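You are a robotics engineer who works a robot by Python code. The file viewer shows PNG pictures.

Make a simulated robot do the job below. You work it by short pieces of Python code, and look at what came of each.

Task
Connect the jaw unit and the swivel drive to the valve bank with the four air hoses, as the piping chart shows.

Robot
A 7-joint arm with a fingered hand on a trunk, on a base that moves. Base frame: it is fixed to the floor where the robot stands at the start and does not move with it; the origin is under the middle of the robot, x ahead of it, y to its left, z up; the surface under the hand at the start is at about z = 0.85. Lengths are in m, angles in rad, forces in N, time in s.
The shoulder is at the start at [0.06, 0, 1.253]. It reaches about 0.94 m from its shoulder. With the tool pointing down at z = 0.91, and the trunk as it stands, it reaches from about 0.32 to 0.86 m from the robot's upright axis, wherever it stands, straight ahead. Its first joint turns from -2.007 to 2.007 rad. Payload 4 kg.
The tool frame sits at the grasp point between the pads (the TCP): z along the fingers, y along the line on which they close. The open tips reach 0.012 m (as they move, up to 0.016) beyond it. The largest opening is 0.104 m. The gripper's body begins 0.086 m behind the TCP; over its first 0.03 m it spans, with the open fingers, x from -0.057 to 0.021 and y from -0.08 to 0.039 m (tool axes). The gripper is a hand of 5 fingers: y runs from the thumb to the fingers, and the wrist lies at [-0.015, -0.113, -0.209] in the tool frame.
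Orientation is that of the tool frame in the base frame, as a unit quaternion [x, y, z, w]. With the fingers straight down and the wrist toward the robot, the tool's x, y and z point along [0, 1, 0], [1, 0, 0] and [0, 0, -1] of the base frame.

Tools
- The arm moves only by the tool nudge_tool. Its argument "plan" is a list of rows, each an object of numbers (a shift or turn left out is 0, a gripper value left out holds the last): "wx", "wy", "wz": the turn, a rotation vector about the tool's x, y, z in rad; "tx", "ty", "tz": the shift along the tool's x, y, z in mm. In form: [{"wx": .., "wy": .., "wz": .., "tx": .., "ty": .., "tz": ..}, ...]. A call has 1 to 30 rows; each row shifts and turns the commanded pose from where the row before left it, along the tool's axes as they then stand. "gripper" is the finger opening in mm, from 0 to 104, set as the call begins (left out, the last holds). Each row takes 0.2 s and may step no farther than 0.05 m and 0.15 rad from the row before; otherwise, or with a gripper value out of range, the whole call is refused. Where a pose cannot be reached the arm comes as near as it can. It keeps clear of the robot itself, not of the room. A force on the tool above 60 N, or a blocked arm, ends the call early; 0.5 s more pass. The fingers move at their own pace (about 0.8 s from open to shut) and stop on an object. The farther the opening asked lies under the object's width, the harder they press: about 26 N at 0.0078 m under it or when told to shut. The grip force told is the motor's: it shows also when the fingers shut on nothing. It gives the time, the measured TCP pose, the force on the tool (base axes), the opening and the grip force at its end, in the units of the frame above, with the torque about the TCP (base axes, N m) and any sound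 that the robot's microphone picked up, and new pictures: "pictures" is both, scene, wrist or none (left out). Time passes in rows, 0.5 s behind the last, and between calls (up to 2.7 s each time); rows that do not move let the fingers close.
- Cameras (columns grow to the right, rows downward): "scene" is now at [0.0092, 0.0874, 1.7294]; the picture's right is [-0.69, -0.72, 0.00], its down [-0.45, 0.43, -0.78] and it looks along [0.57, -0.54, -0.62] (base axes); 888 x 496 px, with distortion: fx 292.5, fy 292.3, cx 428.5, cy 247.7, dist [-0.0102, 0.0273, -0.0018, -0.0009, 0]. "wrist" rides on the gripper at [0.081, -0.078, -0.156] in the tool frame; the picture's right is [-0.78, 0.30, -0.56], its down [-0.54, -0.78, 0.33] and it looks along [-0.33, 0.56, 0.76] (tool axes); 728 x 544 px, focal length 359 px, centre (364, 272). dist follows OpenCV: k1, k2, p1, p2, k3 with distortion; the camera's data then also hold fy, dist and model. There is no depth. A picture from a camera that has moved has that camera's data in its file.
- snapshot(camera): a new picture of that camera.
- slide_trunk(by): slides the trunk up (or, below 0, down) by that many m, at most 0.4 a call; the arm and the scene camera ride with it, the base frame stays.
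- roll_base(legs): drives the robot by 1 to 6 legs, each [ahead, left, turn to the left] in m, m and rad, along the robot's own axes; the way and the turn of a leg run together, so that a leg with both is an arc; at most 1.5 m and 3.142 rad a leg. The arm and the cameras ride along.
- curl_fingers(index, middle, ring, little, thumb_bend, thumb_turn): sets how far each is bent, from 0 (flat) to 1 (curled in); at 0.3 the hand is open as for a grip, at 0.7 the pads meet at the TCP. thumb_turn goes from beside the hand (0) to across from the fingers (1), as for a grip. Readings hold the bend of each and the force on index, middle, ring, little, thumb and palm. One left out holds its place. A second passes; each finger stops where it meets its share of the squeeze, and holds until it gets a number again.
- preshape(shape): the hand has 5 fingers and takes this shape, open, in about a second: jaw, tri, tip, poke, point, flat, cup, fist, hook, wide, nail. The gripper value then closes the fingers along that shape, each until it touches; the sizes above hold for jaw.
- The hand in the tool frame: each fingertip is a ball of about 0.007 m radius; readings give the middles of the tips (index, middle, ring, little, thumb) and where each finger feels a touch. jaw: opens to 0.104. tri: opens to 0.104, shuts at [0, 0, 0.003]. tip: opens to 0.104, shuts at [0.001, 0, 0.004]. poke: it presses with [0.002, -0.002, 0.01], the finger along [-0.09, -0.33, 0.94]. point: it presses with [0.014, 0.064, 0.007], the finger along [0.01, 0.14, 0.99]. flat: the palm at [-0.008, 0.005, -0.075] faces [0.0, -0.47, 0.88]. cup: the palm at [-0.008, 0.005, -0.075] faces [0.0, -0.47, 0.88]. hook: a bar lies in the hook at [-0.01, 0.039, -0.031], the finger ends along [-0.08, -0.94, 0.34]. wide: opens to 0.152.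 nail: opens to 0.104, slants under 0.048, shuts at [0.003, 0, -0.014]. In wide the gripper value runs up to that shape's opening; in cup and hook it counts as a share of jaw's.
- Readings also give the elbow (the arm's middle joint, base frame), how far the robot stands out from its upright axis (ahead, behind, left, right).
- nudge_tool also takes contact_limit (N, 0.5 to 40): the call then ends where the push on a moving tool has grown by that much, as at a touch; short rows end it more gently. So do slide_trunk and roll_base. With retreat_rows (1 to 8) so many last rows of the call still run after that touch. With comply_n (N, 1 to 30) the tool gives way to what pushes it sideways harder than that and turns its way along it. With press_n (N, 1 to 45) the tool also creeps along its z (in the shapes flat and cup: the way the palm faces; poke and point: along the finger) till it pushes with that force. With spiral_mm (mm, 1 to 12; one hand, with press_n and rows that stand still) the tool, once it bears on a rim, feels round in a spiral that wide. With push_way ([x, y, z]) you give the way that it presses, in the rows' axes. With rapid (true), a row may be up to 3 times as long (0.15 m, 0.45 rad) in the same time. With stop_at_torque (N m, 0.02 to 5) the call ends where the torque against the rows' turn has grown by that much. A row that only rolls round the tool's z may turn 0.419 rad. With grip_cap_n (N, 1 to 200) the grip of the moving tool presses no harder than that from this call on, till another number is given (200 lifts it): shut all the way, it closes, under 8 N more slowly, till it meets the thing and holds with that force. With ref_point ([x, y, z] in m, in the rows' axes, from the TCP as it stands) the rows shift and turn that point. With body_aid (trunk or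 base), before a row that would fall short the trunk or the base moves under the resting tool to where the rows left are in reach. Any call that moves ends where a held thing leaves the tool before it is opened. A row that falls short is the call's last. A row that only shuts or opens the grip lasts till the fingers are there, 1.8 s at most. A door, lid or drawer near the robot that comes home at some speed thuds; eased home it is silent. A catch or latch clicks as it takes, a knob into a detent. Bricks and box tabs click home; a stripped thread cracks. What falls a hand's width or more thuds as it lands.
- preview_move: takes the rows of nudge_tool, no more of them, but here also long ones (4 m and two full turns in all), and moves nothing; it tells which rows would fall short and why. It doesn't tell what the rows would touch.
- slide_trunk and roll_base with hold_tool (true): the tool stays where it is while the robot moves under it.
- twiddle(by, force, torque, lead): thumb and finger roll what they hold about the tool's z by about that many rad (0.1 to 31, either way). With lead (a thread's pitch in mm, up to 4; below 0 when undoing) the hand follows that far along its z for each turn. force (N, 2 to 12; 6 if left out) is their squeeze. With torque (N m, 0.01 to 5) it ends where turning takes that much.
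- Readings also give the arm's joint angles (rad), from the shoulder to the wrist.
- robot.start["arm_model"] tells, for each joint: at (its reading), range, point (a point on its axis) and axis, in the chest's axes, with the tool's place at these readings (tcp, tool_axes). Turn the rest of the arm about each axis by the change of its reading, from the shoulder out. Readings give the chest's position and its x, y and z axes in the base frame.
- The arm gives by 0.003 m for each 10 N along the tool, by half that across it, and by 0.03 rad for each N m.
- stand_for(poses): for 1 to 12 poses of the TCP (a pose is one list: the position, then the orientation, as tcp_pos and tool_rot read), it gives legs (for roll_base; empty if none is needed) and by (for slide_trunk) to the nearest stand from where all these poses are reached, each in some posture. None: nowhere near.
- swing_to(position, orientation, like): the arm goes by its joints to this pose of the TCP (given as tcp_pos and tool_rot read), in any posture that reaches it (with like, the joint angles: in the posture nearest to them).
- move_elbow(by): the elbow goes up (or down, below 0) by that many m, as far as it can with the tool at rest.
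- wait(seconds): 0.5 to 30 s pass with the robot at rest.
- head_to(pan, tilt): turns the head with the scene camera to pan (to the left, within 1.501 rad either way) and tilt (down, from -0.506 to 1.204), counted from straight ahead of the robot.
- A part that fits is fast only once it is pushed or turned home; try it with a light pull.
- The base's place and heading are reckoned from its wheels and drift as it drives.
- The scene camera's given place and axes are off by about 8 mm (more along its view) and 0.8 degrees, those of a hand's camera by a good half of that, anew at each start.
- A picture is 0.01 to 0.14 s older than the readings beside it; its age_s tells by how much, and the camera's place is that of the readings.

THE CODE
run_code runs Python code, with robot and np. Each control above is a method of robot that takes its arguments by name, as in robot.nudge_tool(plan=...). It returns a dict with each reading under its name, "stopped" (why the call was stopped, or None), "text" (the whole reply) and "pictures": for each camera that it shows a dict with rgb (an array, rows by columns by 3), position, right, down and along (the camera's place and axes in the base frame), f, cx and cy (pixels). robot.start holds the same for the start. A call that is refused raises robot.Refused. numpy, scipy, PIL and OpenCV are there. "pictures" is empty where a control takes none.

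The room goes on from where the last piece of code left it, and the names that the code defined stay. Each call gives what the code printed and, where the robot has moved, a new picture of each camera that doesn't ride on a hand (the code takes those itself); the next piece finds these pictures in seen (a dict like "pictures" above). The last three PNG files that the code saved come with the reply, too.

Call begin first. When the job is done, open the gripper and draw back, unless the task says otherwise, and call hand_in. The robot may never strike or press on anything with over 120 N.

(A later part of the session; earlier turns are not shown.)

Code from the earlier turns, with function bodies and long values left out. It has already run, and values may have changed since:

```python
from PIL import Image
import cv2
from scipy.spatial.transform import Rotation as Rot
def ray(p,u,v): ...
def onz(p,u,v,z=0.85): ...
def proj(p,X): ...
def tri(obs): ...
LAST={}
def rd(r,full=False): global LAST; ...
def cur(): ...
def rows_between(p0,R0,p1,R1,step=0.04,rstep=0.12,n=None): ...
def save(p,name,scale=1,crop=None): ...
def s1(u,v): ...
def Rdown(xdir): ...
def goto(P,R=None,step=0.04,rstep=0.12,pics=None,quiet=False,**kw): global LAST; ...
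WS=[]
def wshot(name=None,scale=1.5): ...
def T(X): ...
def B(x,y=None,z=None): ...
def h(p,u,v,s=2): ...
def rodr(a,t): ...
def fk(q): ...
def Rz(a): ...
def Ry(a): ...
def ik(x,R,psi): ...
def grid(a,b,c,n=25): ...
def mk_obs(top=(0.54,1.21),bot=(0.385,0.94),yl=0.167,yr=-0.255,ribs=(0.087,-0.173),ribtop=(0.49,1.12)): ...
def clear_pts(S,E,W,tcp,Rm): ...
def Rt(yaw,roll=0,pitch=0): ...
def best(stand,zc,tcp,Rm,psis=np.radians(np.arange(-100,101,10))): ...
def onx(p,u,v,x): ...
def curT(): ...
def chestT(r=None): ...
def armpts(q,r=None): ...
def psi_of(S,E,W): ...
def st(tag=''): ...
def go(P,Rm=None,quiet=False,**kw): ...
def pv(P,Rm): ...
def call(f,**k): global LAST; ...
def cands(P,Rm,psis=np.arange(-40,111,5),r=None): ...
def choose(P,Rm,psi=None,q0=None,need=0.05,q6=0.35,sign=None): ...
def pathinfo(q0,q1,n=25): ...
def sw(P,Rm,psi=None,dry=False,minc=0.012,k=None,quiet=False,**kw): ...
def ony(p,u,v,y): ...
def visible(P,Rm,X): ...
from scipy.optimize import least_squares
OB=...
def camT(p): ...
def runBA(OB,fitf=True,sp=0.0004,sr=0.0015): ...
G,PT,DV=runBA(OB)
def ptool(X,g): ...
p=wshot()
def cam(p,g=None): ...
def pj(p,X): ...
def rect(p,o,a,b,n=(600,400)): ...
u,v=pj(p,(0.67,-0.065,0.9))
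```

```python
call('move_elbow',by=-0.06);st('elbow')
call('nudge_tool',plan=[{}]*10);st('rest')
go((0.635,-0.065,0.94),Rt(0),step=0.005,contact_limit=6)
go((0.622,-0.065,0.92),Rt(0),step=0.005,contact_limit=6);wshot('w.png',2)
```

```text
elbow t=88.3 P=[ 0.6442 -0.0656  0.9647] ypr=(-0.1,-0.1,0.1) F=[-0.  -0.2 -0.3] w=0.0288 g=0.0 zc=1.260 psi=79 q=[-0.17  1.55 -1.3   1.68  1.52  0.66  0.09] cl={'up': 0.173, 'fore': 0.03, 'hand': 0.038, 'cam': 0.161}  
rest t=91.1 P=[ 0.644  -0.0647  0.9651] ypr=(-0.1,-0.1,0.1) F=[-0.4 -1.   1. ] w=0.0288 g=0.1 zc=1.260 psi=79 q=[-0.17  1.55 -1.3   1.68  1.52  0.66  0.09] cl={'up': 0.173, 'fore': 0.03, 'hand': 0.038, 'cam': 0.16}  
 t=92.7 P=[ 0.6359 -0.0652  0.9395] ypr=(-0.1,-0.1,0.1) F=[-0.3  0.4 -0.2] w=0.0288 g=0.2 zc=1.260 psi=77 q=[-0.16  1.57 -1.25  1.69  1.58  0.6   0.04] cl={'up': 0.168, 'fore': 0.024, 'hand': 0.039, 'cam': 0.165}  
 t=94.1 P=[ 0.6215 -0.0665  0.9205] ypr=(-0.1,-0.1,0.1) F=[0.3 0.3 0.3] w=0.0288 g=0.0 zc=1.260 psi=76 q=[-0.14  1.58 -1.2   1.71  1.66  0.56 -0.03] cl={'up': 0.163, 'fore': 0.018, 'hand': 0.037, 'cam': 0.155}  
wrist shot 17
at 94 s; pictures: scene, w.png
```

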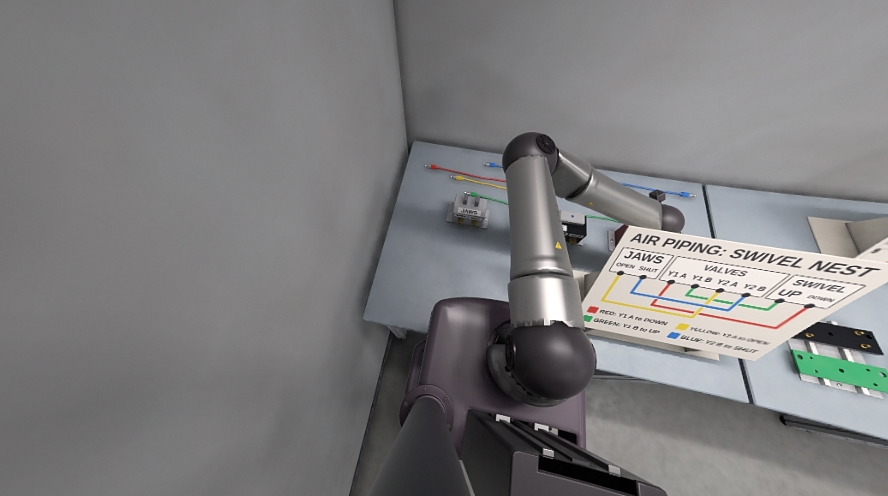

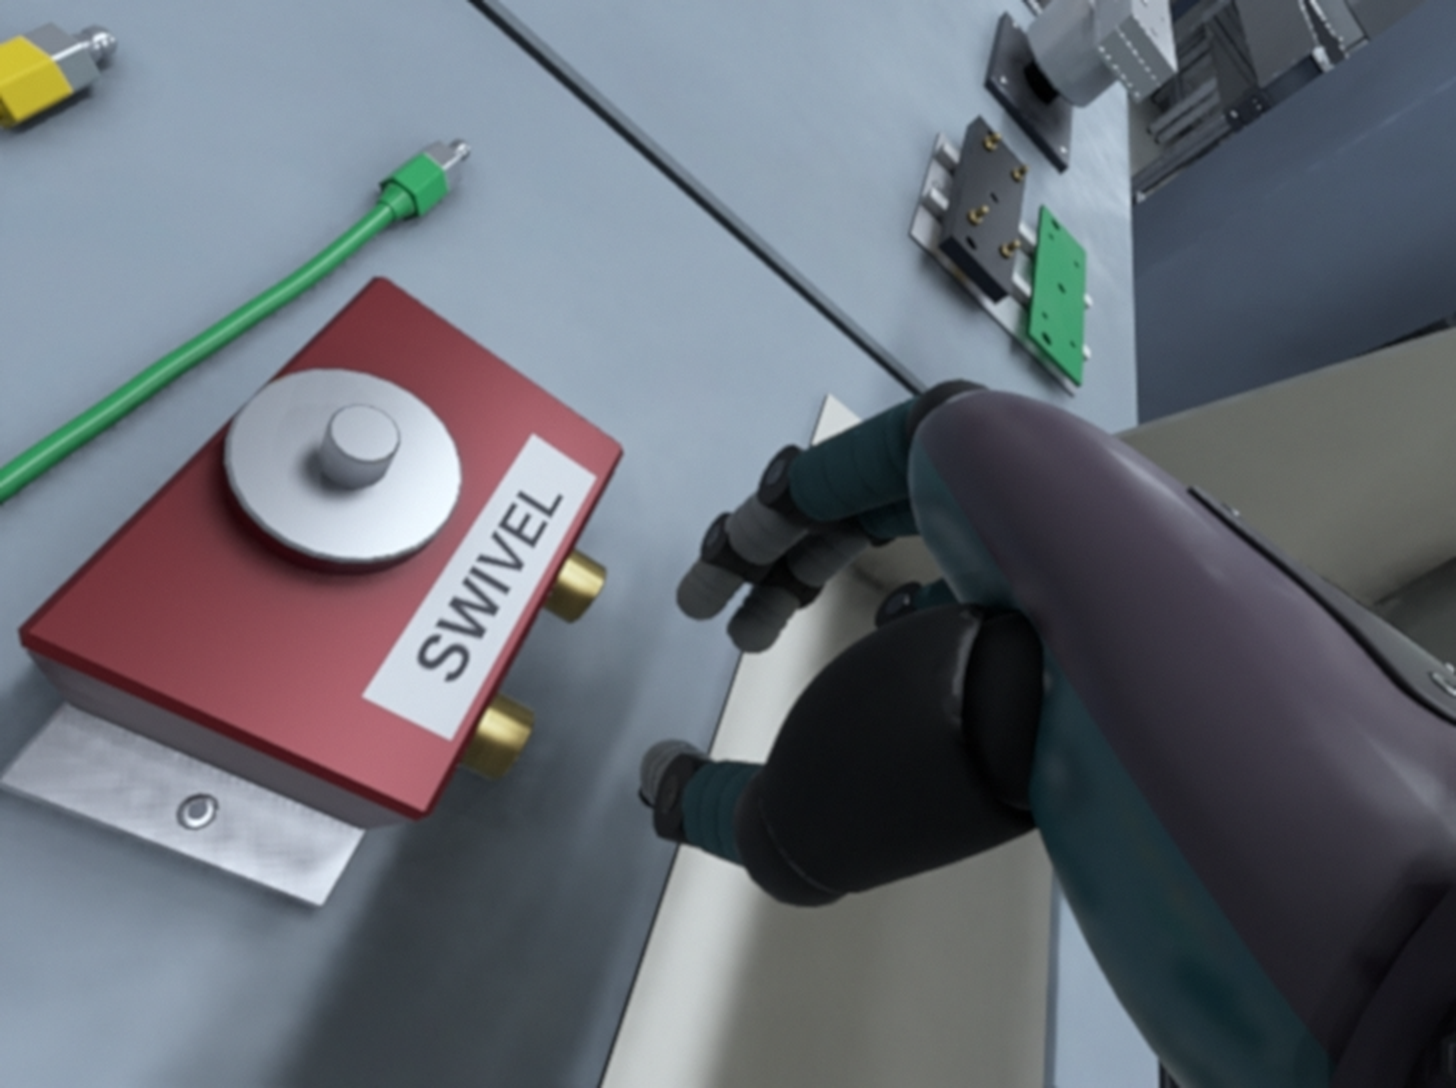

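```python
go((0.65,-0.06,0.965),Rt(0),step=0.01)
sw((0.68,0.05,1.0),Rt(0),psi=78)
sw((0.67,0.22,1.03),Rt(0),psi=60)
u,v=pj(WS[13],(0.67,-0.065,0.9));ou,ov=int(u)-60,int(v)-50
OB[13]={k:(2*(ou+(a+0.5)/8)-0.5,2*(ov+(b+0.5)/8)-0.5) for k,(a,b) in dict(slBL=(349,170),slFL=(277,268),slBR=(749,403),slFR=(689,498),ssL=(202,168),sFL=(33,296)).items()}
OB[15]=dict(slBL=(600,561),slFL=(640,587),slBR=(666,429),slFR=(699,452),ssL=(484,636),sBL=(395,613),sFL=(546,696),cbR=(834,402),r1=(673,971))
OB[16]=dict(slBL=(422,770),slFL=(486,801),slBR=(549,547),slFR=(599,577),ssL=(283,850),sBL=(135,829),sFL=(380,927))
OB[17]=dict(slBL=(362,695),slFL=(451,740),slBR=(534,433),slFR=(597,477),ssL=(198,811),sFL=(320,907),cbR=(829,393))
OB[11].update(sFL=(713,339),sBL=(625,252));OB[5].pop('vBL')
G,PT,DV=runBA(OB)
print({n:PT[n] for n in PT})
save(WS[14],'w.png',2)
```

```text
t=95.6 P=[ 0.65   -0.0596  0.964 ] ypr=(0.4,0.3,-0.2) F=[-0.3 -0.6 -0.2] w=0.0288 g=0.0 zc=1.260 psi=76 q=[-0.18  1.52 -1.27  1.69  1.5   0.62  0.09] cl={'up': 0.178, 'fore': 0.032, 'hand': 0.04, 'cam': 0.164}  
plan psi 78 [-0.5   1.48 -1.35  1.81  1.29  0.72  0.4 ] {'up': 0.178, 'fore': 0.032, 'hand': 0.04, 'cam': 0.163} zmin 0.965 dev [0.005 0.001 0.   ]
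 t=97.0 P=[0.6796 0.0508 1.    ] ypr=(-0.3,0.0,0.2) F=[-0.7  1.   0.3] w=0.0288 g=0.1 zc=1.256 psi=76 q=[-0.49  1.44 -1.32  1.81  1.24  0.69  0.43] cl={'up': 0.204, 'fore': 0.067, 'hand': 0.068, 'cam': 0.185}  
plan psi 60 [-0.92  1.17 -1.22  1.96  0.67  0.68  1.06] {'up': 0.112, 'fore': 0.067, 'hand': 0.068, 'cam': 0.184} zmin 0.999 dev [0.008 0.004 0.   ]
 t=99.3 P=[0.6708 0.2201 1.0303] ypr=(0.0,-0.2,0.0) F=[-0.5 -0.2  0.3] w=0.0288 g=0.1 zc=1.261 psi=60 q=[-0.91  1.17 -1.21  1.96  0.67  0.67  1.07] cl={'up': 0.113, 'fore': 0.118, 'hand': 0.101, 'cam': 0.215}  
g [ 0.0015  0.0026  0.0147 -0.0001  0.0054 -0.001   0.0025 -0.0006] sd [0.0013 0.0008 0.0016 0.0015 0.0016 0.0014 0.0023 0.0023] rms 0.47048246656359627
[[ 0.2  0.2  0.3 -0.6 -1.9  0.4]
 [ 0.  -0.  -0.  -1.5  0.3 -0.4]
 [-0.   0.3  0.   1.1  0.   1. ]
 [-0.3 -0.4 -0.1 -0.3  1.3  0.6]
 [-0.2  0.1 -0.   0.3  0.5 -0.6]
 [ 0.   0.2 -0.4  2.1 -0.7 -0.3]
 [ 0.3  0.1 -0.1  0.8 -0.9 -0.1]
 [-0.1 -0.2  0.4 -0.9 -0.5 -0.7]
 [ 0.1  0.1 -0.   0.7 -0.8  0.1]
 [ 0.  -0.1  0.2 -0.9  0.1  0.1]
 [ 0.5  0.1 -0.   0.2 -1.4  0.3]
 [-0.8 -0.2 -0.2 -0.8  2.2 -0.6]]
{}
{'cb': array([0.5796, 0.1582, 0.8501]), 'cbR': array([ 0.5774, -0.2631,  0.8495]), 'd1': array([0.7159, 0.2411, 0.9329]), 'd2': array([0.7154, 0.1512, 0.9326]), 'j1': array([0.6518, 0.4793, 0.8867]), 'j2': array([0.6526, 0.4344, 0.8846]), 'jBL': array([0.7452, 0.5242, 0.8351]), 'jBR': array([0.7379, 0.3891, 0.8535]), 'jFL': array([0.6711, 0.5239, 0.8499]), 'jFR': array([0.6698, 0.3891, 0.8519]), 'jlBL': array([0.6913, 0.4909, 0.9153]), 'jlBR': array([0.6906, 0.4215, 0.9163]), 'jlFL': array([0.6745, 0.4912, 0.9139]), 'jlFR': array([0.6736, 0.4217, 0.9158]), 'jsL': array([0.7043, 0.5151, 0.8545]), 'r1': array([0.5687, 0.0787, 0.8506]), 'r2': array([ 0.5664, -0.1871,  0.8479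]), 'sBL': array([0.7354, 0.0037, 0.851 ]), 'sFL': array([0.6669, 0.0047, 0.853 ]), 'slBL': array([ 0.688 , -0.028 ,  0.9157]), 'slBR': array([ 0.6875, -0.0984,  0.916 ]), 'slFL': array([ 0.6699, -0.0279,  0.9156]), 'slFR': array([ 0.6694, -0.0988,  0.9156]), 'ssL': array([ 0.7011, -0.0041,  0.8543]), 'tc': array([0.9946, 0.7046, 0.8415]), 'v1': array([0.6525, 0.264 , 0.8841]), 'v2': array([0.6525, 0.218 , 0.8818]), 'v3': array([0.652 , 0.1736, 0.8833]), 'vBL': array([0.7374, 0.3084, 0.8521]), 'vFL': array([0.6691, 0.3086, 0.8516]), 'vlBL': array([0.6896, 0.232 , 0.917 ]), 'vlBR': array([0.6896, 0.1612, 0.9167]), 'vlFL': array([0.6719, 0.2314, 0.9157]), 'vlFR': array([0.6712, 0.162 , 0.917 ]), 'vsL': array([0.7032, 0.3002, 0.8548])}
at 99 s; pictures: scene, w.png
```

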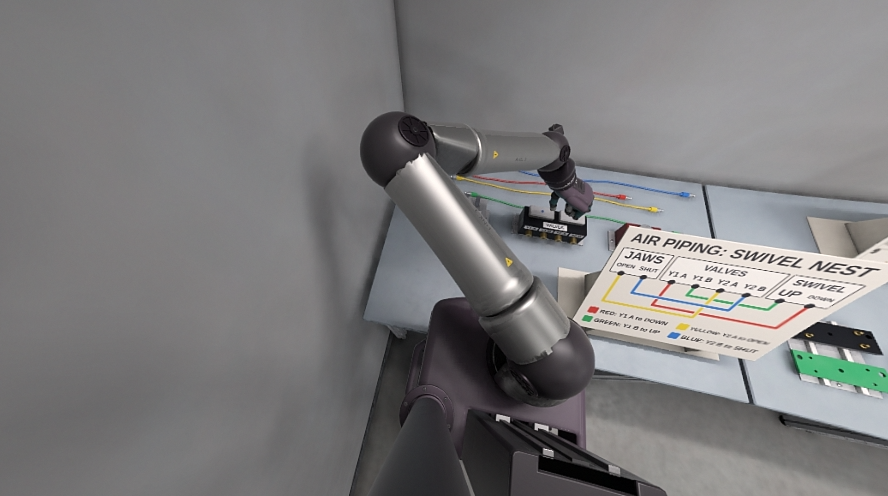

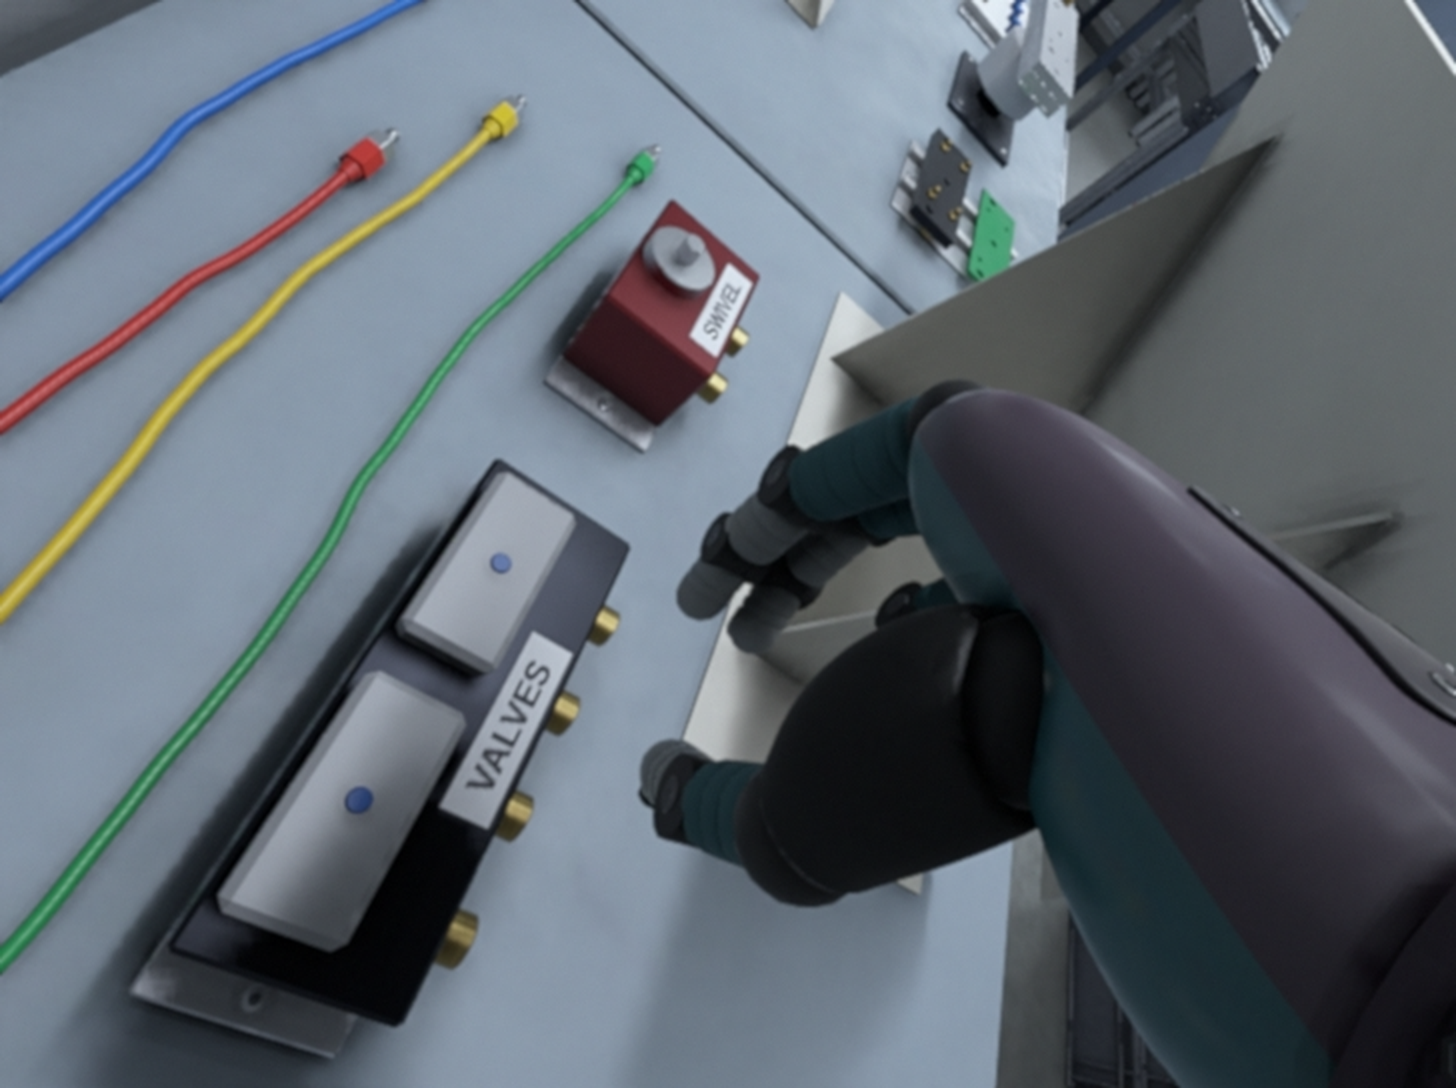

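```python
YAWF=-0.47
AX=np.array([np.cos(np.radians(YAWF)),np.sin(np.radians(YAWF)),0])
def port(y,x0=0.6522,z=0.8845): return np.array([x0+(y-0.1966)*0.0083,y,z])
PORT={'OPEN':port(0.4563+0.0225),'SHUT':port(0.4563-0.0225),'Y1A':port(0.1966+0.0675),'Y1B':port(0.1966+0.0225),'Y2A':port(0.1966-0.0225),'Y2B':port(0.1966-0.0675),'UP':port(-0.0633+0.0225),'DOWN':port(-0.0633-0.0225)}
def circ(c,ax,r,n=40,ph=0):
    ax=np.array(ax)/np.linalg.norm(ax);a=np.cross(ax,[0,0,1.]);a/=np.linalg.norm(a);b=np.cross(a,ax);t=np.linspace(0,2*np.pi,n+1)[:,None]+ph
    return np.array(c)+r*(np.cos(t)*a+np.sin(t)*b)
def view(p,center,half=40,s=6,lines=(),gain=1.0,ticks=False):
    u,v=center;u0,v0=int(round(u))-half,int(round(v))-half
    M=np.array([[s,0,-(u0-0.5)*s-0.5],[0,s,-(v0-0.5)*s-0.5]],float)
    im=cv2.warpAffine(p['rgb'],M,(2*half*s,2*half*s),flags=cv2.INTER_CUBIC)
    im=np.clip(im.astype(float)*gain,0,255).astype(np.uint8)
    for uv,col in lines:
        q=((np.atleast_2d(uv)-[u0-0.5,v0-0.5])*s-0.5)
        if len(q)==1: cv2.drawMarker(im,tuple(int(round(a)) for a in q[0]),col,cv2.MARKER_CROSS,10,1)
        else: cv2.polylines(im,[np.round(q*16).astype(np.int32)],False,col,1,cv2.LINE_AA,4)
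    if ticks:
        for a in range((u0//10+1)*10,u0+2*half,10):
            x=int((a-u0+0.5)*s);cv2.line(im,(x,0),(x,8),(255,255,255),1);cv2.putText(im,str(a),(x-12,20),0,0.35,(255,255,255),1)
        for a in range((v0//10+1)*10,v0+2*half,10):
            y=int((a-v0+0.5)*s);cv2.line(im,(0,y),(8,y),(255,255,255),1);cv2.putText(im,str(a),(10,y+4),0,0.35,(255,255,255),1)
    return im
def portlines(p,n,r=0.010):
    c=PORT[n];return [(pj(p,circ(c,AX,r)),(255,0,255)),(pj(p,circ(c,AX,0.004)),(255,0,255))]
def tile(ims,nc):
    while len(ims)%nc:ims.append(np.zeros_like(ims[0]))
    return np.vstack([np.hstack(ims[i:i+nc]) for i in range(0,len(ims),nc)])
L=[(6,'OPEN'),(6,'SHUT'),(7,'SHUT'),(10,'OPEN'),(10,'SHUT'),(7,'Y1A'),(12,'Y1A'),(11,'Y1A'),(11,'Y1B'),(11,'Y2B'),(12,'Y2B'),(14,'Y1A'),(17,'UP'),(17,'DOWN'),(13,'UP'),(11,'UP')]
Image.fromarray(tile([view(WS[i],pj(WS[i],PORT[n]),28,6,portlines(WS[i],n),1.3) for i,n in L],4)).save('w.png')
```

```text
at 99 s; pictures: w.png
```

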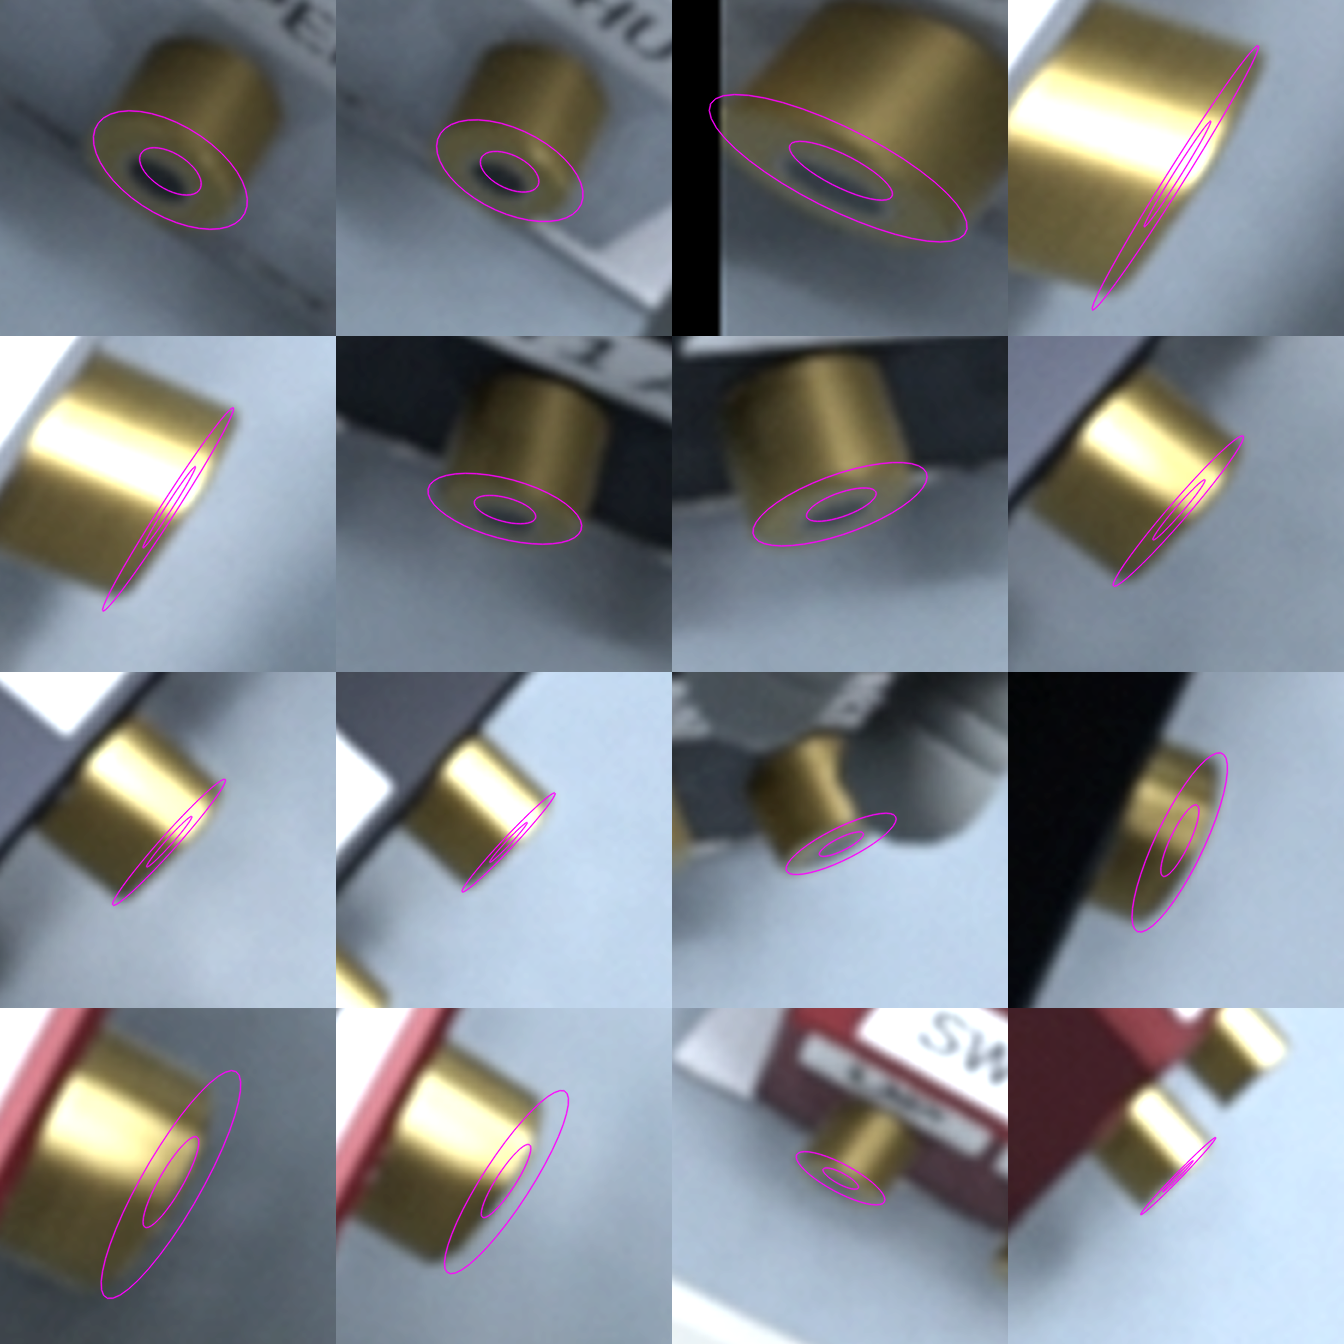

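```python
def rayT(p,u,v):
    c,Rm=cam(p);xy=(np.array([u,v])-[364,272])/(358.8*(1+G[6]));xy=xy/(1+G[7]*(xy@xy));d=Rm@np.r_[xy,1];return c,d/np.linalg.norm(d)
def atz(p,u,v,z):
    c,d=rayT(p,u,v);return c+d*(z-c[2])/d[2]
def a2(p,u,v,z=0.858,s=2): return atz(p,(u+0.5)/s-0.5,(v+0.5)/s-0.5,z)
print('red',a2(WS[8],332,277),a2(WS[8],276,241),'yel',a2(WS[8],466,420),'grn',a2(WS[8],510,558),a2(WS[9],316,395),'blue',a2(WS[8],668,437),a2(WS[9],356,146))
sw((0.70,0.35,1.05),Rt(45),psi=20)
sw((0.80,0.50,1.03),Rt(90),psi=0)
for k in cands((0.88,0.61,0.86),Rt(90),[-20,0,20,40]): print(k['psi'],k['q'].round(2),k['cl'])
```

```text
red [0.8754 0.6056 0.858 ] [0.8741 0.6354 0.858 ] yel [0.8462 0.5091 0.858 ] grn [0.7874 0.45   0.858 ] [0.787  0.4497 0.858 ] blue [0.9234 0.4009 0.858 ] [0.9218 0.4021 0.858 ]
plan psi 20 [-0.79  0.63 -0.62  2.08 -0.8   0.3   1.85] {'up': 0.113, 'fore': 0.118, 'hand': 0.099, 'cam': 0.215} zmin 1.028 dev [0.026 0.038 0.011]
 t=101.9 P=[0.6996 0.3504 1.0494] ypr=(45.0,-0.1,-0.0) F=[-0.5  0.4  0.4] w=0.0288 g=0.1 zc=1.261 psi=19 q=[-0.77  0.62 -0.6   2.07 -0.84  0.32  1.87] cl={'up': 0.224, 'fore': 0.229, 'hand': 0.188, 'cam': 0.252}  
plan psi 0 [-0.36  0.75  0.    1.75 -1.41  0.21  1.7 ] {'up': 0.224, 'fore': 0.215, 'hand': 0.16, 'cam': 0.134} zmin 1.026 dev [0.002 0.003 0.011]
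 t=103.6 P=[0.7998 0.5009 1.0297] ypr=(89.8,-0.1,-0.2) F=[ 0.2 -0.3  0.3] w=0.0288 g=0.0 zc=1.261 psi=1 q=[-0.39  0.74 -0.03  1.74 -1.36  0.2   1.66] cl={'up': 0.275, 'fore': 0.214, 'hand': 0.16, 'cam': 0.133}  
-20 [-0.31  1.38  0.34  1.09 -1.58  0.49  1.67] {'up': 0.21858773875799548, 'fore': 0.10509001515932796, 'hand': 0.07999999999999997, 'cam': 0.02400000000000005}
-20 [-0.31  1.38  0.34  1.09  1.56 -0.49 -1.47] {'up': 0.21858773875799548, 'fore': 0.10509001515932796, 'hand': 0.07999999999999997, 'cam': 0.02400000000000005}
0 [-0.49  1.35 -0.    1.09 -1.2   0.31  1.59] {'up': 0.20603310300672145, 'fore': 0.10509001515932796, 'hand': 0.07999999999999997, 'cam': 0.02400000000000005}
0 [-0.49  1.35 -0.    1.09  1.94 -0.31 -1.55] {'up': 0.20603310300672145, 'fore': 0.10509001515932796, 'hand': 0.07999999999999997, 'cam': 0.02400000000000005}
20 [-0.68  1.38 -0.34  1.09 -0.38  0.17  1.06] {'up': 0.15294338673088198, 'fore': 0.10509001515932796, 'hand': 0.07999999999999997, 'cam': 0.02400000000000005}
20 [-0.68  1.38 -0.34  1.09  2.76 -0.17 -2.09] {'up': 0.15294338673088198, 'fore': 0.10509001515932796, 'hand': 0.07999999999999997, 'cam': 0.02400000000000005}
40 [-0.84  1.47 -0.66  1.09  0.83  0.22  0.13] {'up': 0.1095613668442305, 'fore': 0.10509001515932796, 'hand': 0.07999999999999997, 'cam': 0.02400000000000005}
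at 104 s; pictures: scene
```

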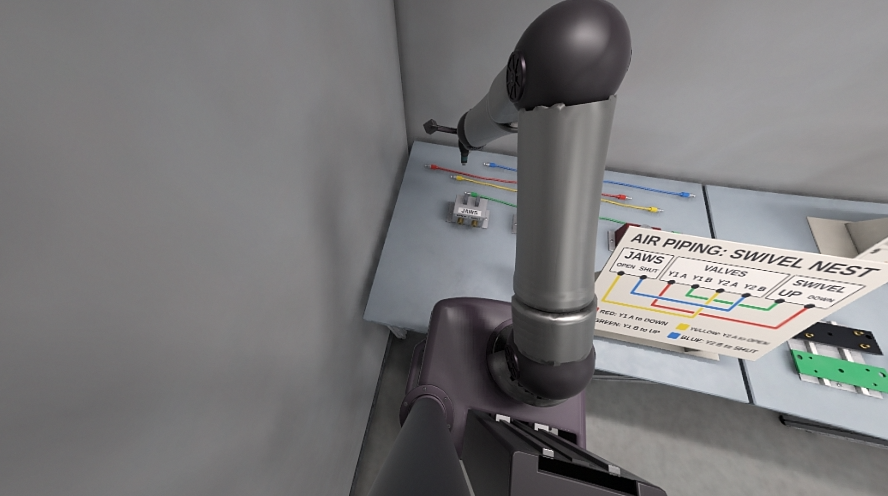

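```python
call('slide_trunk',by=-0.08,hold_tool=True);st()
sw((0.865,0.555,0.94),Rt(90),psi=0);wshot('w.png',2)
go((0.875,0.60,0.90),Rt(91),step=0.01,contact_limit=5);wshot('w2.png',2)
```

```text
t=105.4 P=[0.7987 0.5    1.0306] ypr=(89.7,-0.1,-0.1) F=[-0.4 -0.1  0. ] w=0.0288 g=0.0 zc=1.180 psi=-8 q=[-0.16  0.59  0.26  1.73 -1.05  0.4   1.24] cl={'up': 0.242, 'fore': 0.213, 'hand': 0.162, 'cam': 0.133}  
plan psi 0 [-0.42  0.92 -0.    1.42 -0.9   0.31  1.21] {'up': 0.237, 'fore': 0.16, 'hand': 0.095, 'cam': 0.079} zmin 0.940 dev [0.003 0.001 0.001]
 t=106.8 P=[0.8648 0.5557 0.9406] ypr=(90.0,0.0,-0.3) F=[-0.1 -0.   0. ] w=0.0288 g=0.1 zc=1.180 psi=-1 q=[-0.39  0.92  0.03  1.42 -0.92  0.32  1.21] cl={'up': 0.236, 'fore': 0.161, 'hand': 0.095, 'cam': 0.078}  
wrist shot 18
 t=109.8 P=[0.8743 0.5997 0.8992] ypr=(90.9,0.2,-0.0) F=[ 0.5 -0.7  0. ] w=0.0288 g=0.1 zc=1.180 psi=0 q=[-0.48  1.05 -0.    1.28 -0.92  0.33  1.26] cl={'up': 0.226, 'fore': 0.117, 'hand': 0.085, 'cam': 0.036}  
wrist shot 19
at 110 s; pictures: scene, w.png, w2.png
```

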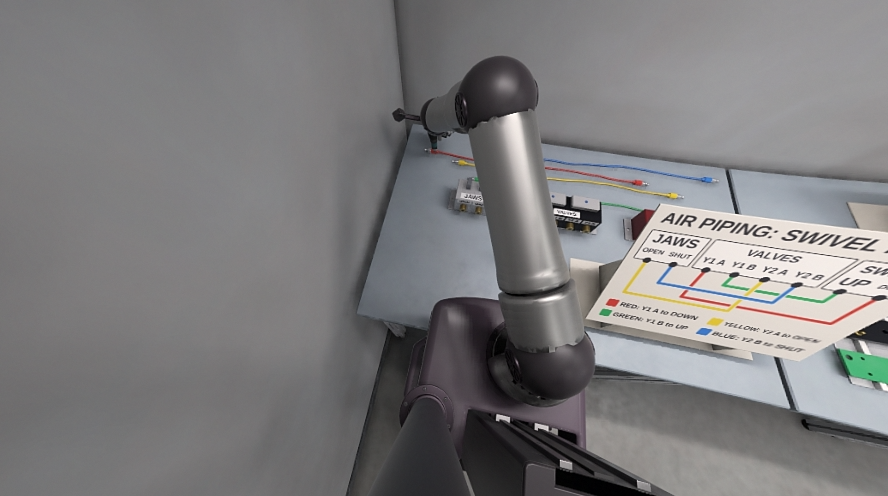

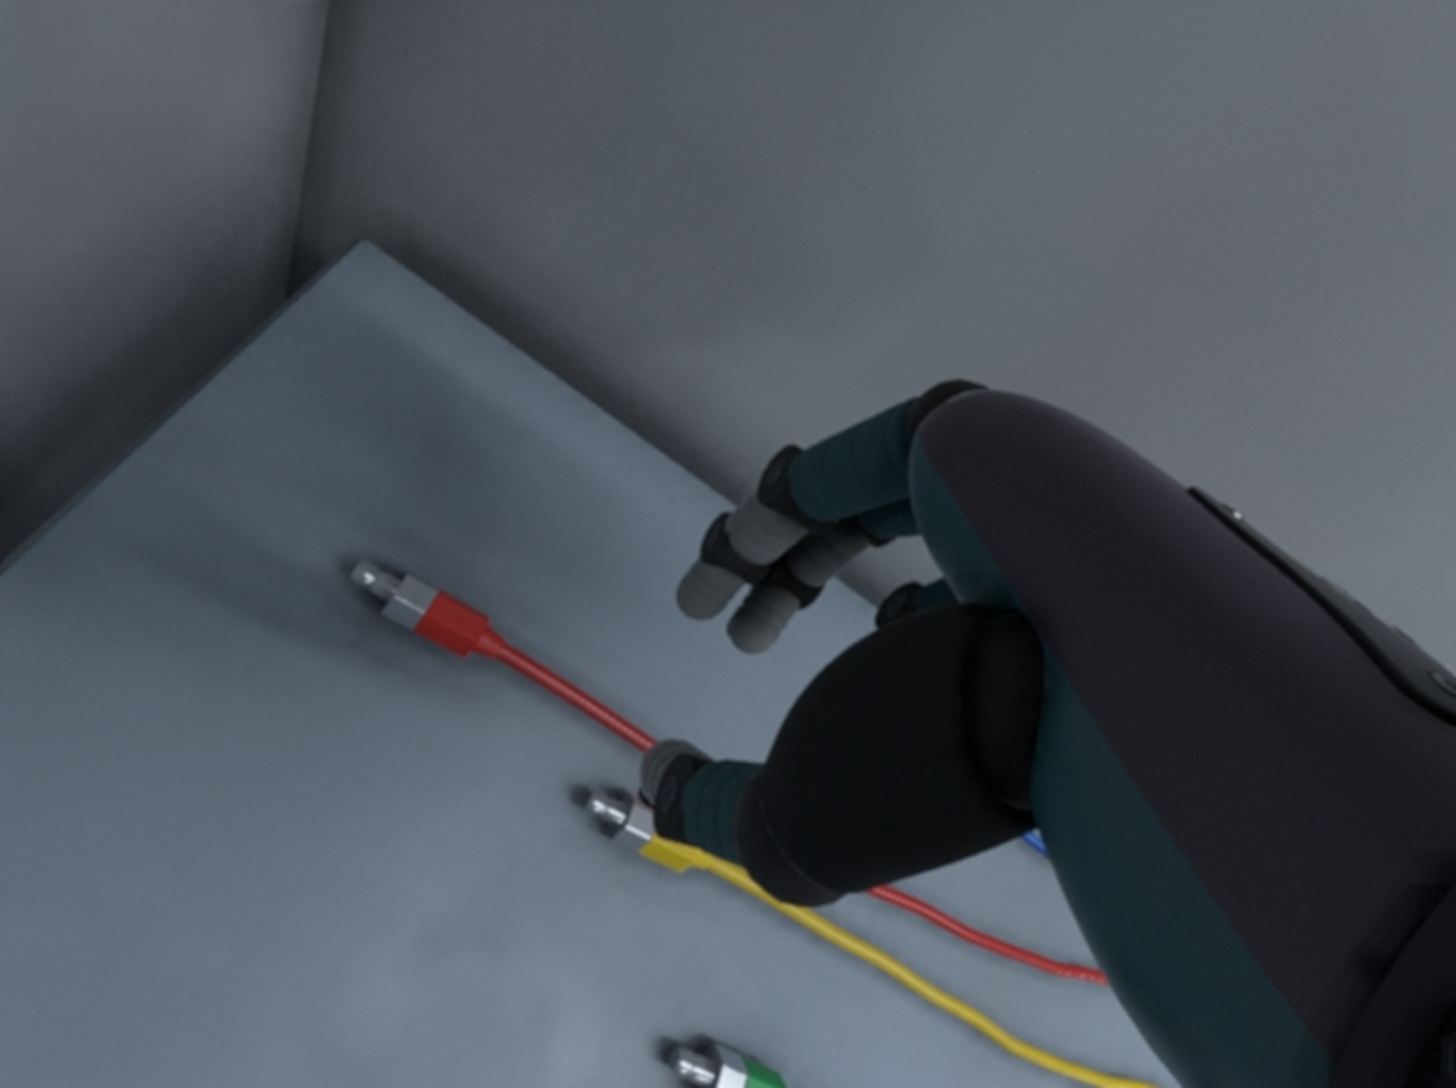

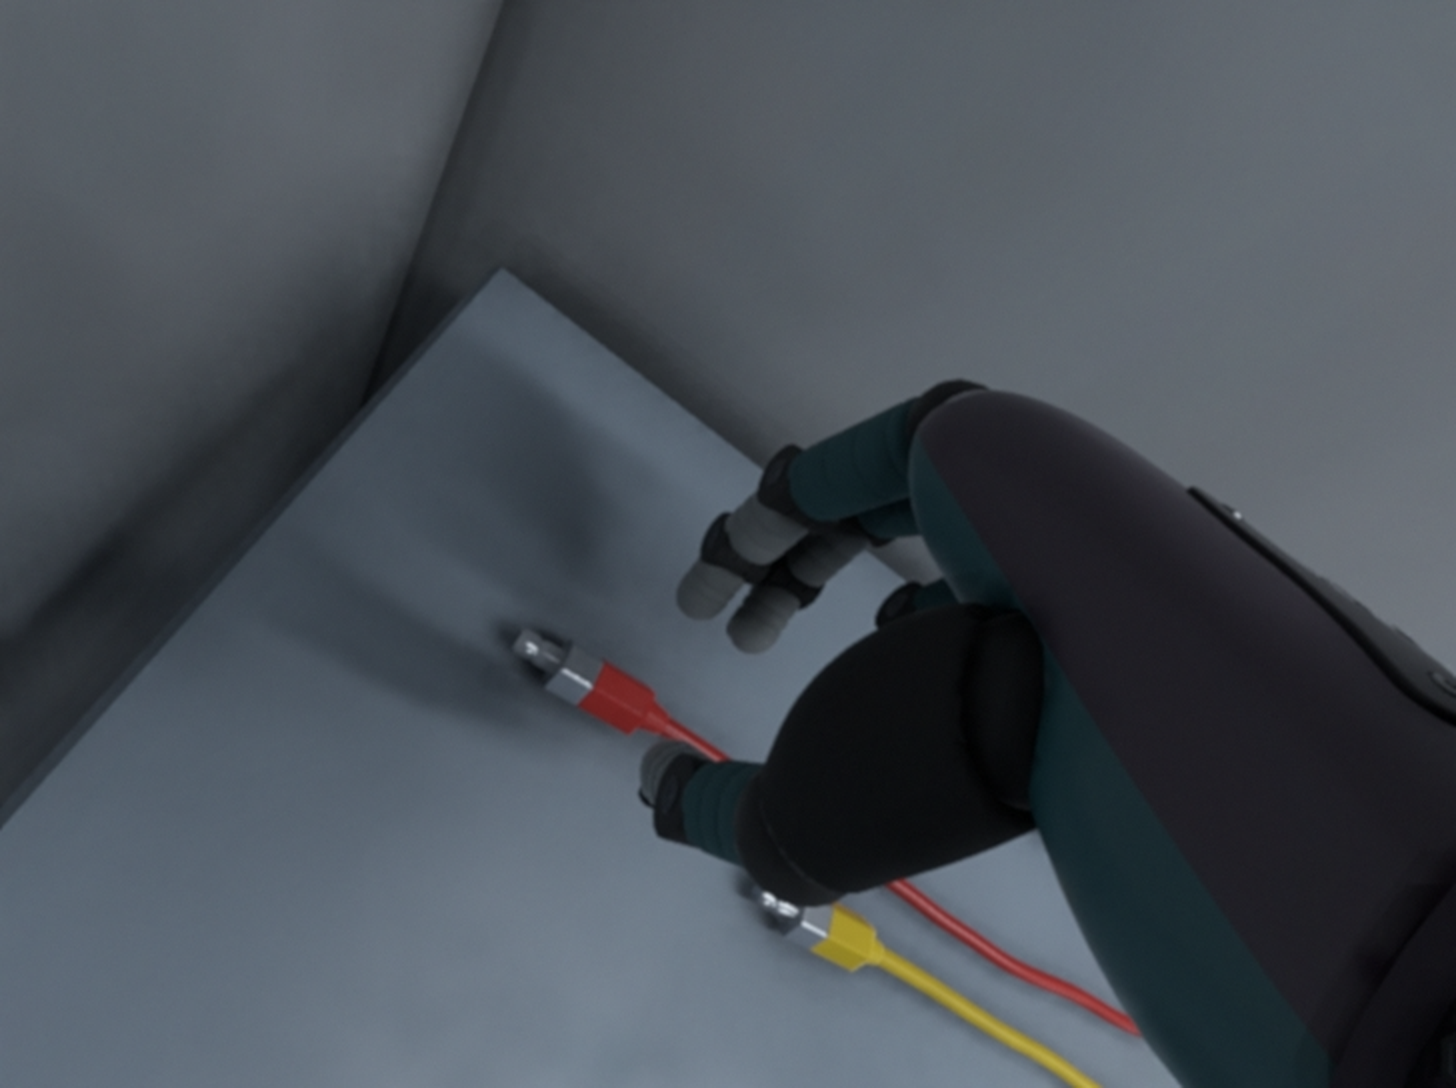

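```python
DIM=dict(Ls=0.022,Ln=0.012,Lt=0.028,R=0.0088,rn=0.004,Lb=0.012,rb=0.0046)
def axis(yaw,pitch): 
    y,p=np.radians(yaw),np.radians(pitch);return np.array([np.cos(y)*np.cos(p),np.sin(y)*np.cos(p),np.sin(p)])
def pluglines(p,o,ax,ph=0,D=None,col=(0,255,255)):
    D=D or DIM;o=np.array(o);ax=np.array(ax);L=[]
    H=[circ(o+s*ax,ax,D['R'],6,np.radians(ph)) for s in (-D['Ls'],0,D['Ln'])]
    c,_=cam(p)
    for i in range(6):
        n=(H[1][i]+H[1][i+1])/2-o
        if n@(c-H[1][i])>0:
            L+=[(pj(p,np.array([H[0][i],H[2][i],H[2][i+1],H[0][i+1],H[0][i]])),col),(pj(p,H[1][i:i+2]),col)]
    L.append((pj(p,circ(o+D['Lt']*ax,ax,D['rn']*0.8)),col));L.append((pj(p,o+D['Lt']*ax),col))
    e=np.cross(ax,c-o);e/=np.linalg.norm(e)
    for s in (1,-1): L.append((pj(p,np.array([o+D['Ln']*ax+s*e*D['rn'],o+D['Lt']*ax+s*e*D['rn']])),col))
    return L
def colmask(rgb,c):
    a=rgb.astype(float);r,g,b=a[...,0],a[...,1],a[...,2];s=r+g+b+20
    f={'red':(r-np.maximum(g,b))/s,'green':(g-np.maximum(r,b*0.85))/s,'yellow':(np.minimum(r,g)-b)/s,'blue':(b-0.5*(r+g))/s}[c]
    return f
o=a2(WS[19],589,686,0.858);print(o)
o=np.array([0.8755,0.6155,0.8577]);ax=axis(92,0)
ims=[view(WS[i],pj(WS[i],o),45,7,l,1.8,True) for i in (19,18) for l in ([],pluglines(WS[i],o,ax))]
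Image.fromarray(tile(ims,2)).save('w.png')
```

```text
[0.8735 0.6146 0.858 ]
at 110 s; pictures: w.png
```

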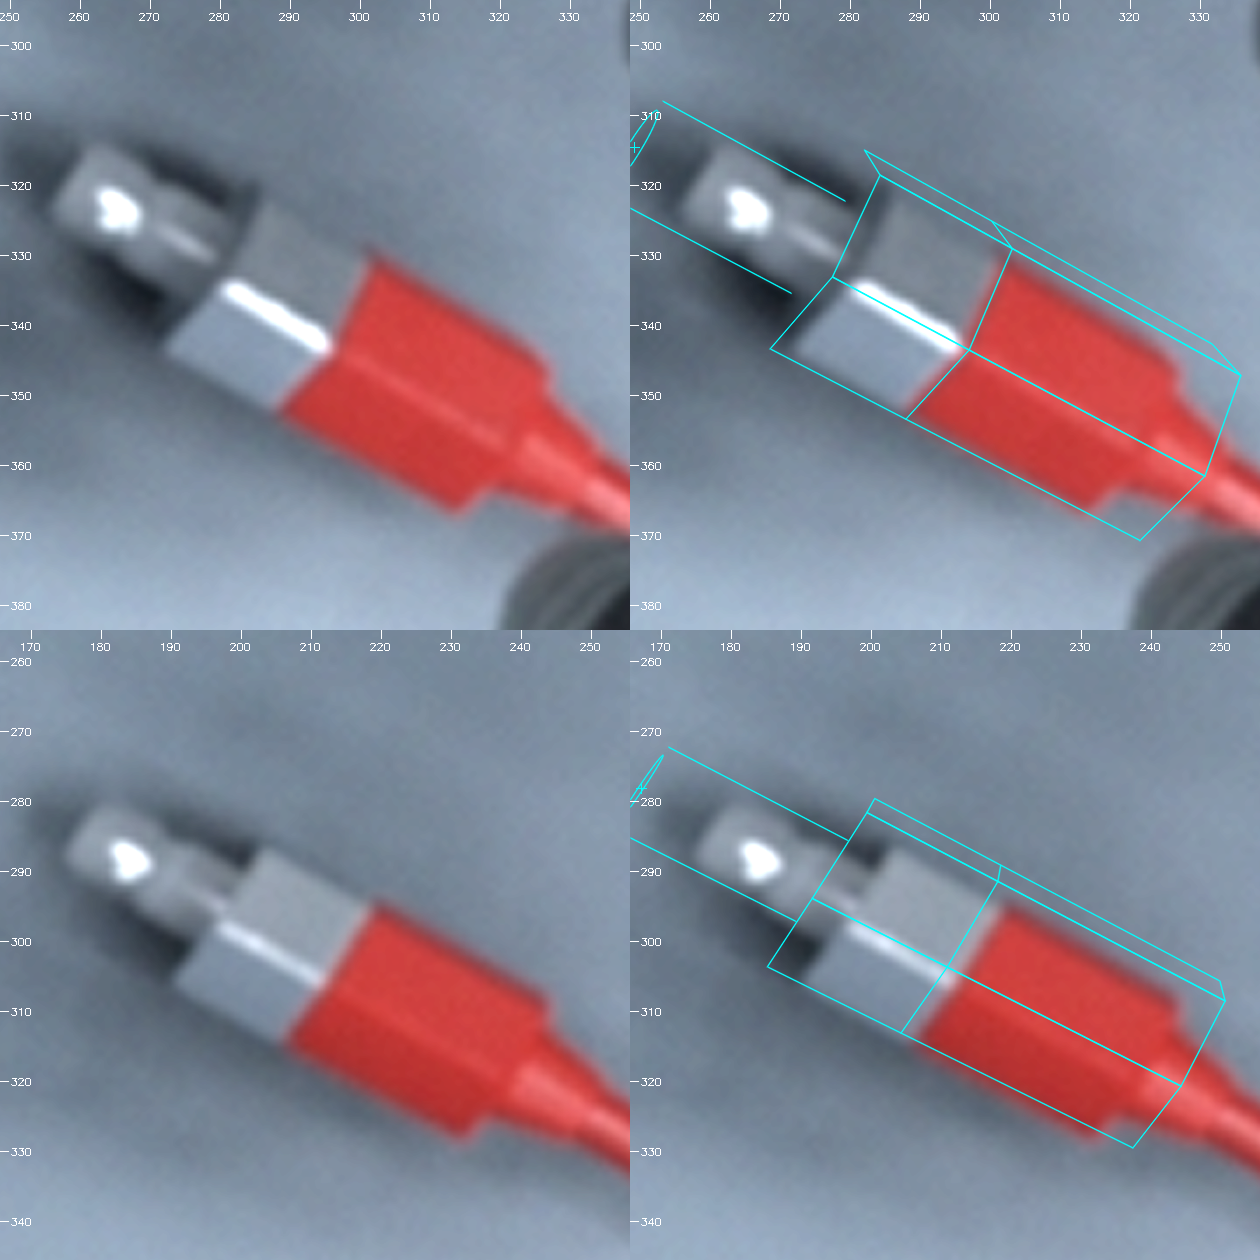

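```python
pk={19:[[(272,343.5),(279.5,334.2),(286,322.5)],[(288,352),(296.3,343.5),(302,330)],[(314,367),(321.5,357.5),(327,345)],(258.5,318.5)],
18:[[(190.5,305.5),(196.5,297.5),(203,286.5)],[(206.5,314.3),(212.5,305.8),(219,294.5)],[(231.5,328.3),(238,319),(244.3,307.5)],(177.5,284)]}
def res(z):
    o=z[:3];ax=axis(z[3],0);Ln,Ls,Lt,R=z[4:8];out=[]
    for i in pk:
        for s,row in zip((Ln,0,-Ls),pk[i][:3]):
            H=circ(o+s*ax,ax,R,6)
            out+=list((pj(WS[i],H[[3,2,1]])-row).ravel())
        out+=list(pj(WS[i],o+Lt*ax)-pk[i][3])
    return np.array(out)
s=least_squares(res,[0.875,0.615,0.857,92,0.01,0.0165,0.023,0.008],x_scale=[1e-3]*3+[1]+[1e-3]*4);print(s.x,np.abs(s.fun).max(),s.fun.std())
DIM.update(Ln=s.x[4],Ls=s.x[5],Lt=s.x[6],R=s.x[7],rn=0.0037)
o=s.x[:3];ax=axis(s.x[3],0);yawp=s.x[3]
ims=[view(WS[i],pj(WS[i],o),45,7,pluglines(WS[i],o,ax),1.8,True) for i in (19,18)]
Image.fromarray(tile(ims,2)).save('w.png')
```

```text
[ 0.8772  0.6137  0.8516 90.8742  0.0105  0.0174  0.0235  0.0082] 1.5580979272788227 0.5774127537299578
at 110 s; pictures: w.png
```

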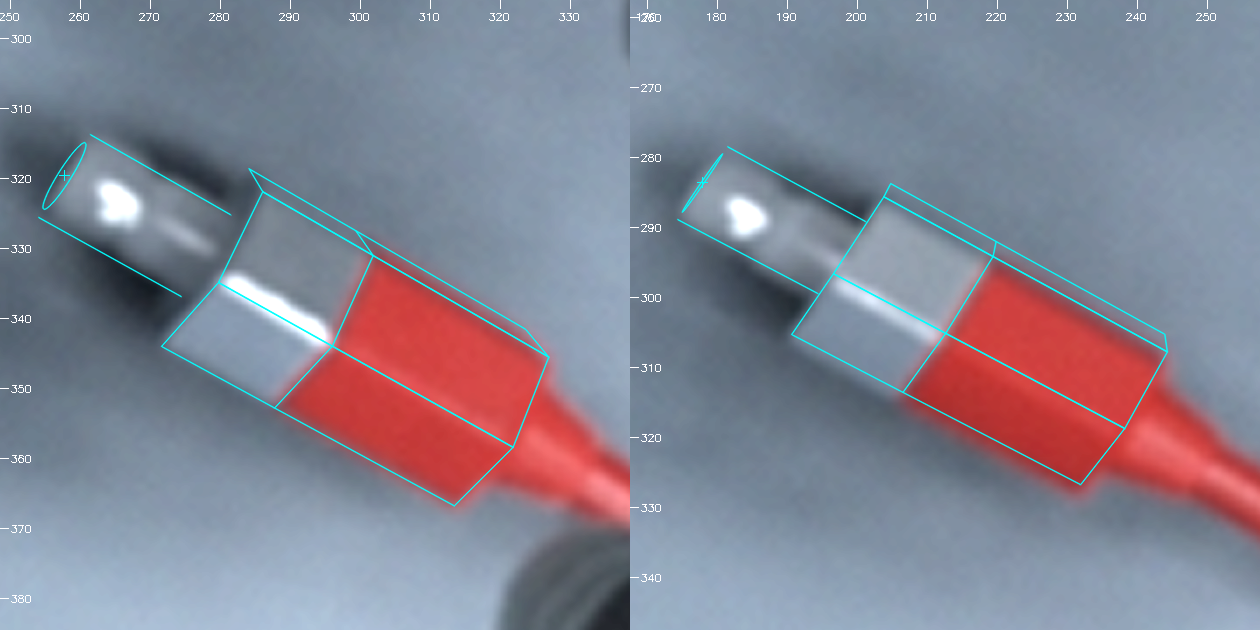

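```python
DIM.update(Ln=0.0102,Ls=0.017,Lt=0.023,R=0.0080)
def fine(P,Rm,n=3,tol=0.0004,**kw):
    for i in range(n):
        p,Rc=curT()
        if i and np.linalg.norm(p-P)<tol and Rot.from_matrix(Rc.T@Rm).magnitude()<0.005:break
        go(P,Rm,quiet=True,step=0.005,rstep=0.04,**kw)
        if LAST['stopped']:break
    st()
go((0.8755,0.6095,0.875),Rt(91),step=0.005,contact_limit=4);wshot('w.png',2)
go((0.8755,0.6095,0.850),Rt(91),step=0.001,contact_limit=2.5);print(LAST['finger forces'],LAST['fingertips']);wshot('w2.png',2)
```

```text
t=111.6 P=[0.8781 0.6085 0.8757] ypr=(91.4,-0.4,0.5) F=[-1.2  0.3 -1. ] w=0.0288 g=0.0 zc=1.180 psi=3 q=[-0.52  1.12 -0.05  1.24 -0.92  0.31  1.31] cl={'up': 0.21, 'fore': 0.108, 'hand': 0.081, 'cam': 0.026}  
wrist shot 20
t=115.2 pos=[0.9999 0.3698 0.8628] rot=[0.786 0.619 0.    0.001] F=[-0.2, -0.4, 0.9] T=[-0.01, 0.01, -0.01] w=0.029 g=0.1 stopped=stopped in row 15: the force on the tool changed by as much as was asked; the commanded pose now lies on the row's line, as far along as the tool got
 t=115.2 P=[0.8755 0.6084 0.8628] ypr=(90.9,-0.1,0.1) F=[-0.1 -0.4  0.9] w=0.029 g=0.1 zc=1.180 psi=4 q=[-0.53  1.14 -0.07  1.23 -0.92  0.29  1.33] cl={'up': 0.205, 'fore': 0.109, 'hand': 0.084, 'cam': 0.027} STOP stopped in row 15: the force on the tool changed by as much as was asked; the commanded pose now lies on the row's line, as far along as the tool got 
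[0.1, 0.1, 0.1, 0.0, 0.0, 0.0] [[0.0088, 0.0214, 0.0032], [-0.0094, 0.0216, 0.0041], [-0.0253, -0.0068, -0.0558], [-0.0354, -0.0083, -0.0623], [0.0005, -0.0232, 0.0028]]
wrist shot 21
at 115 s; pictures: scene, w.png, w2.png
```

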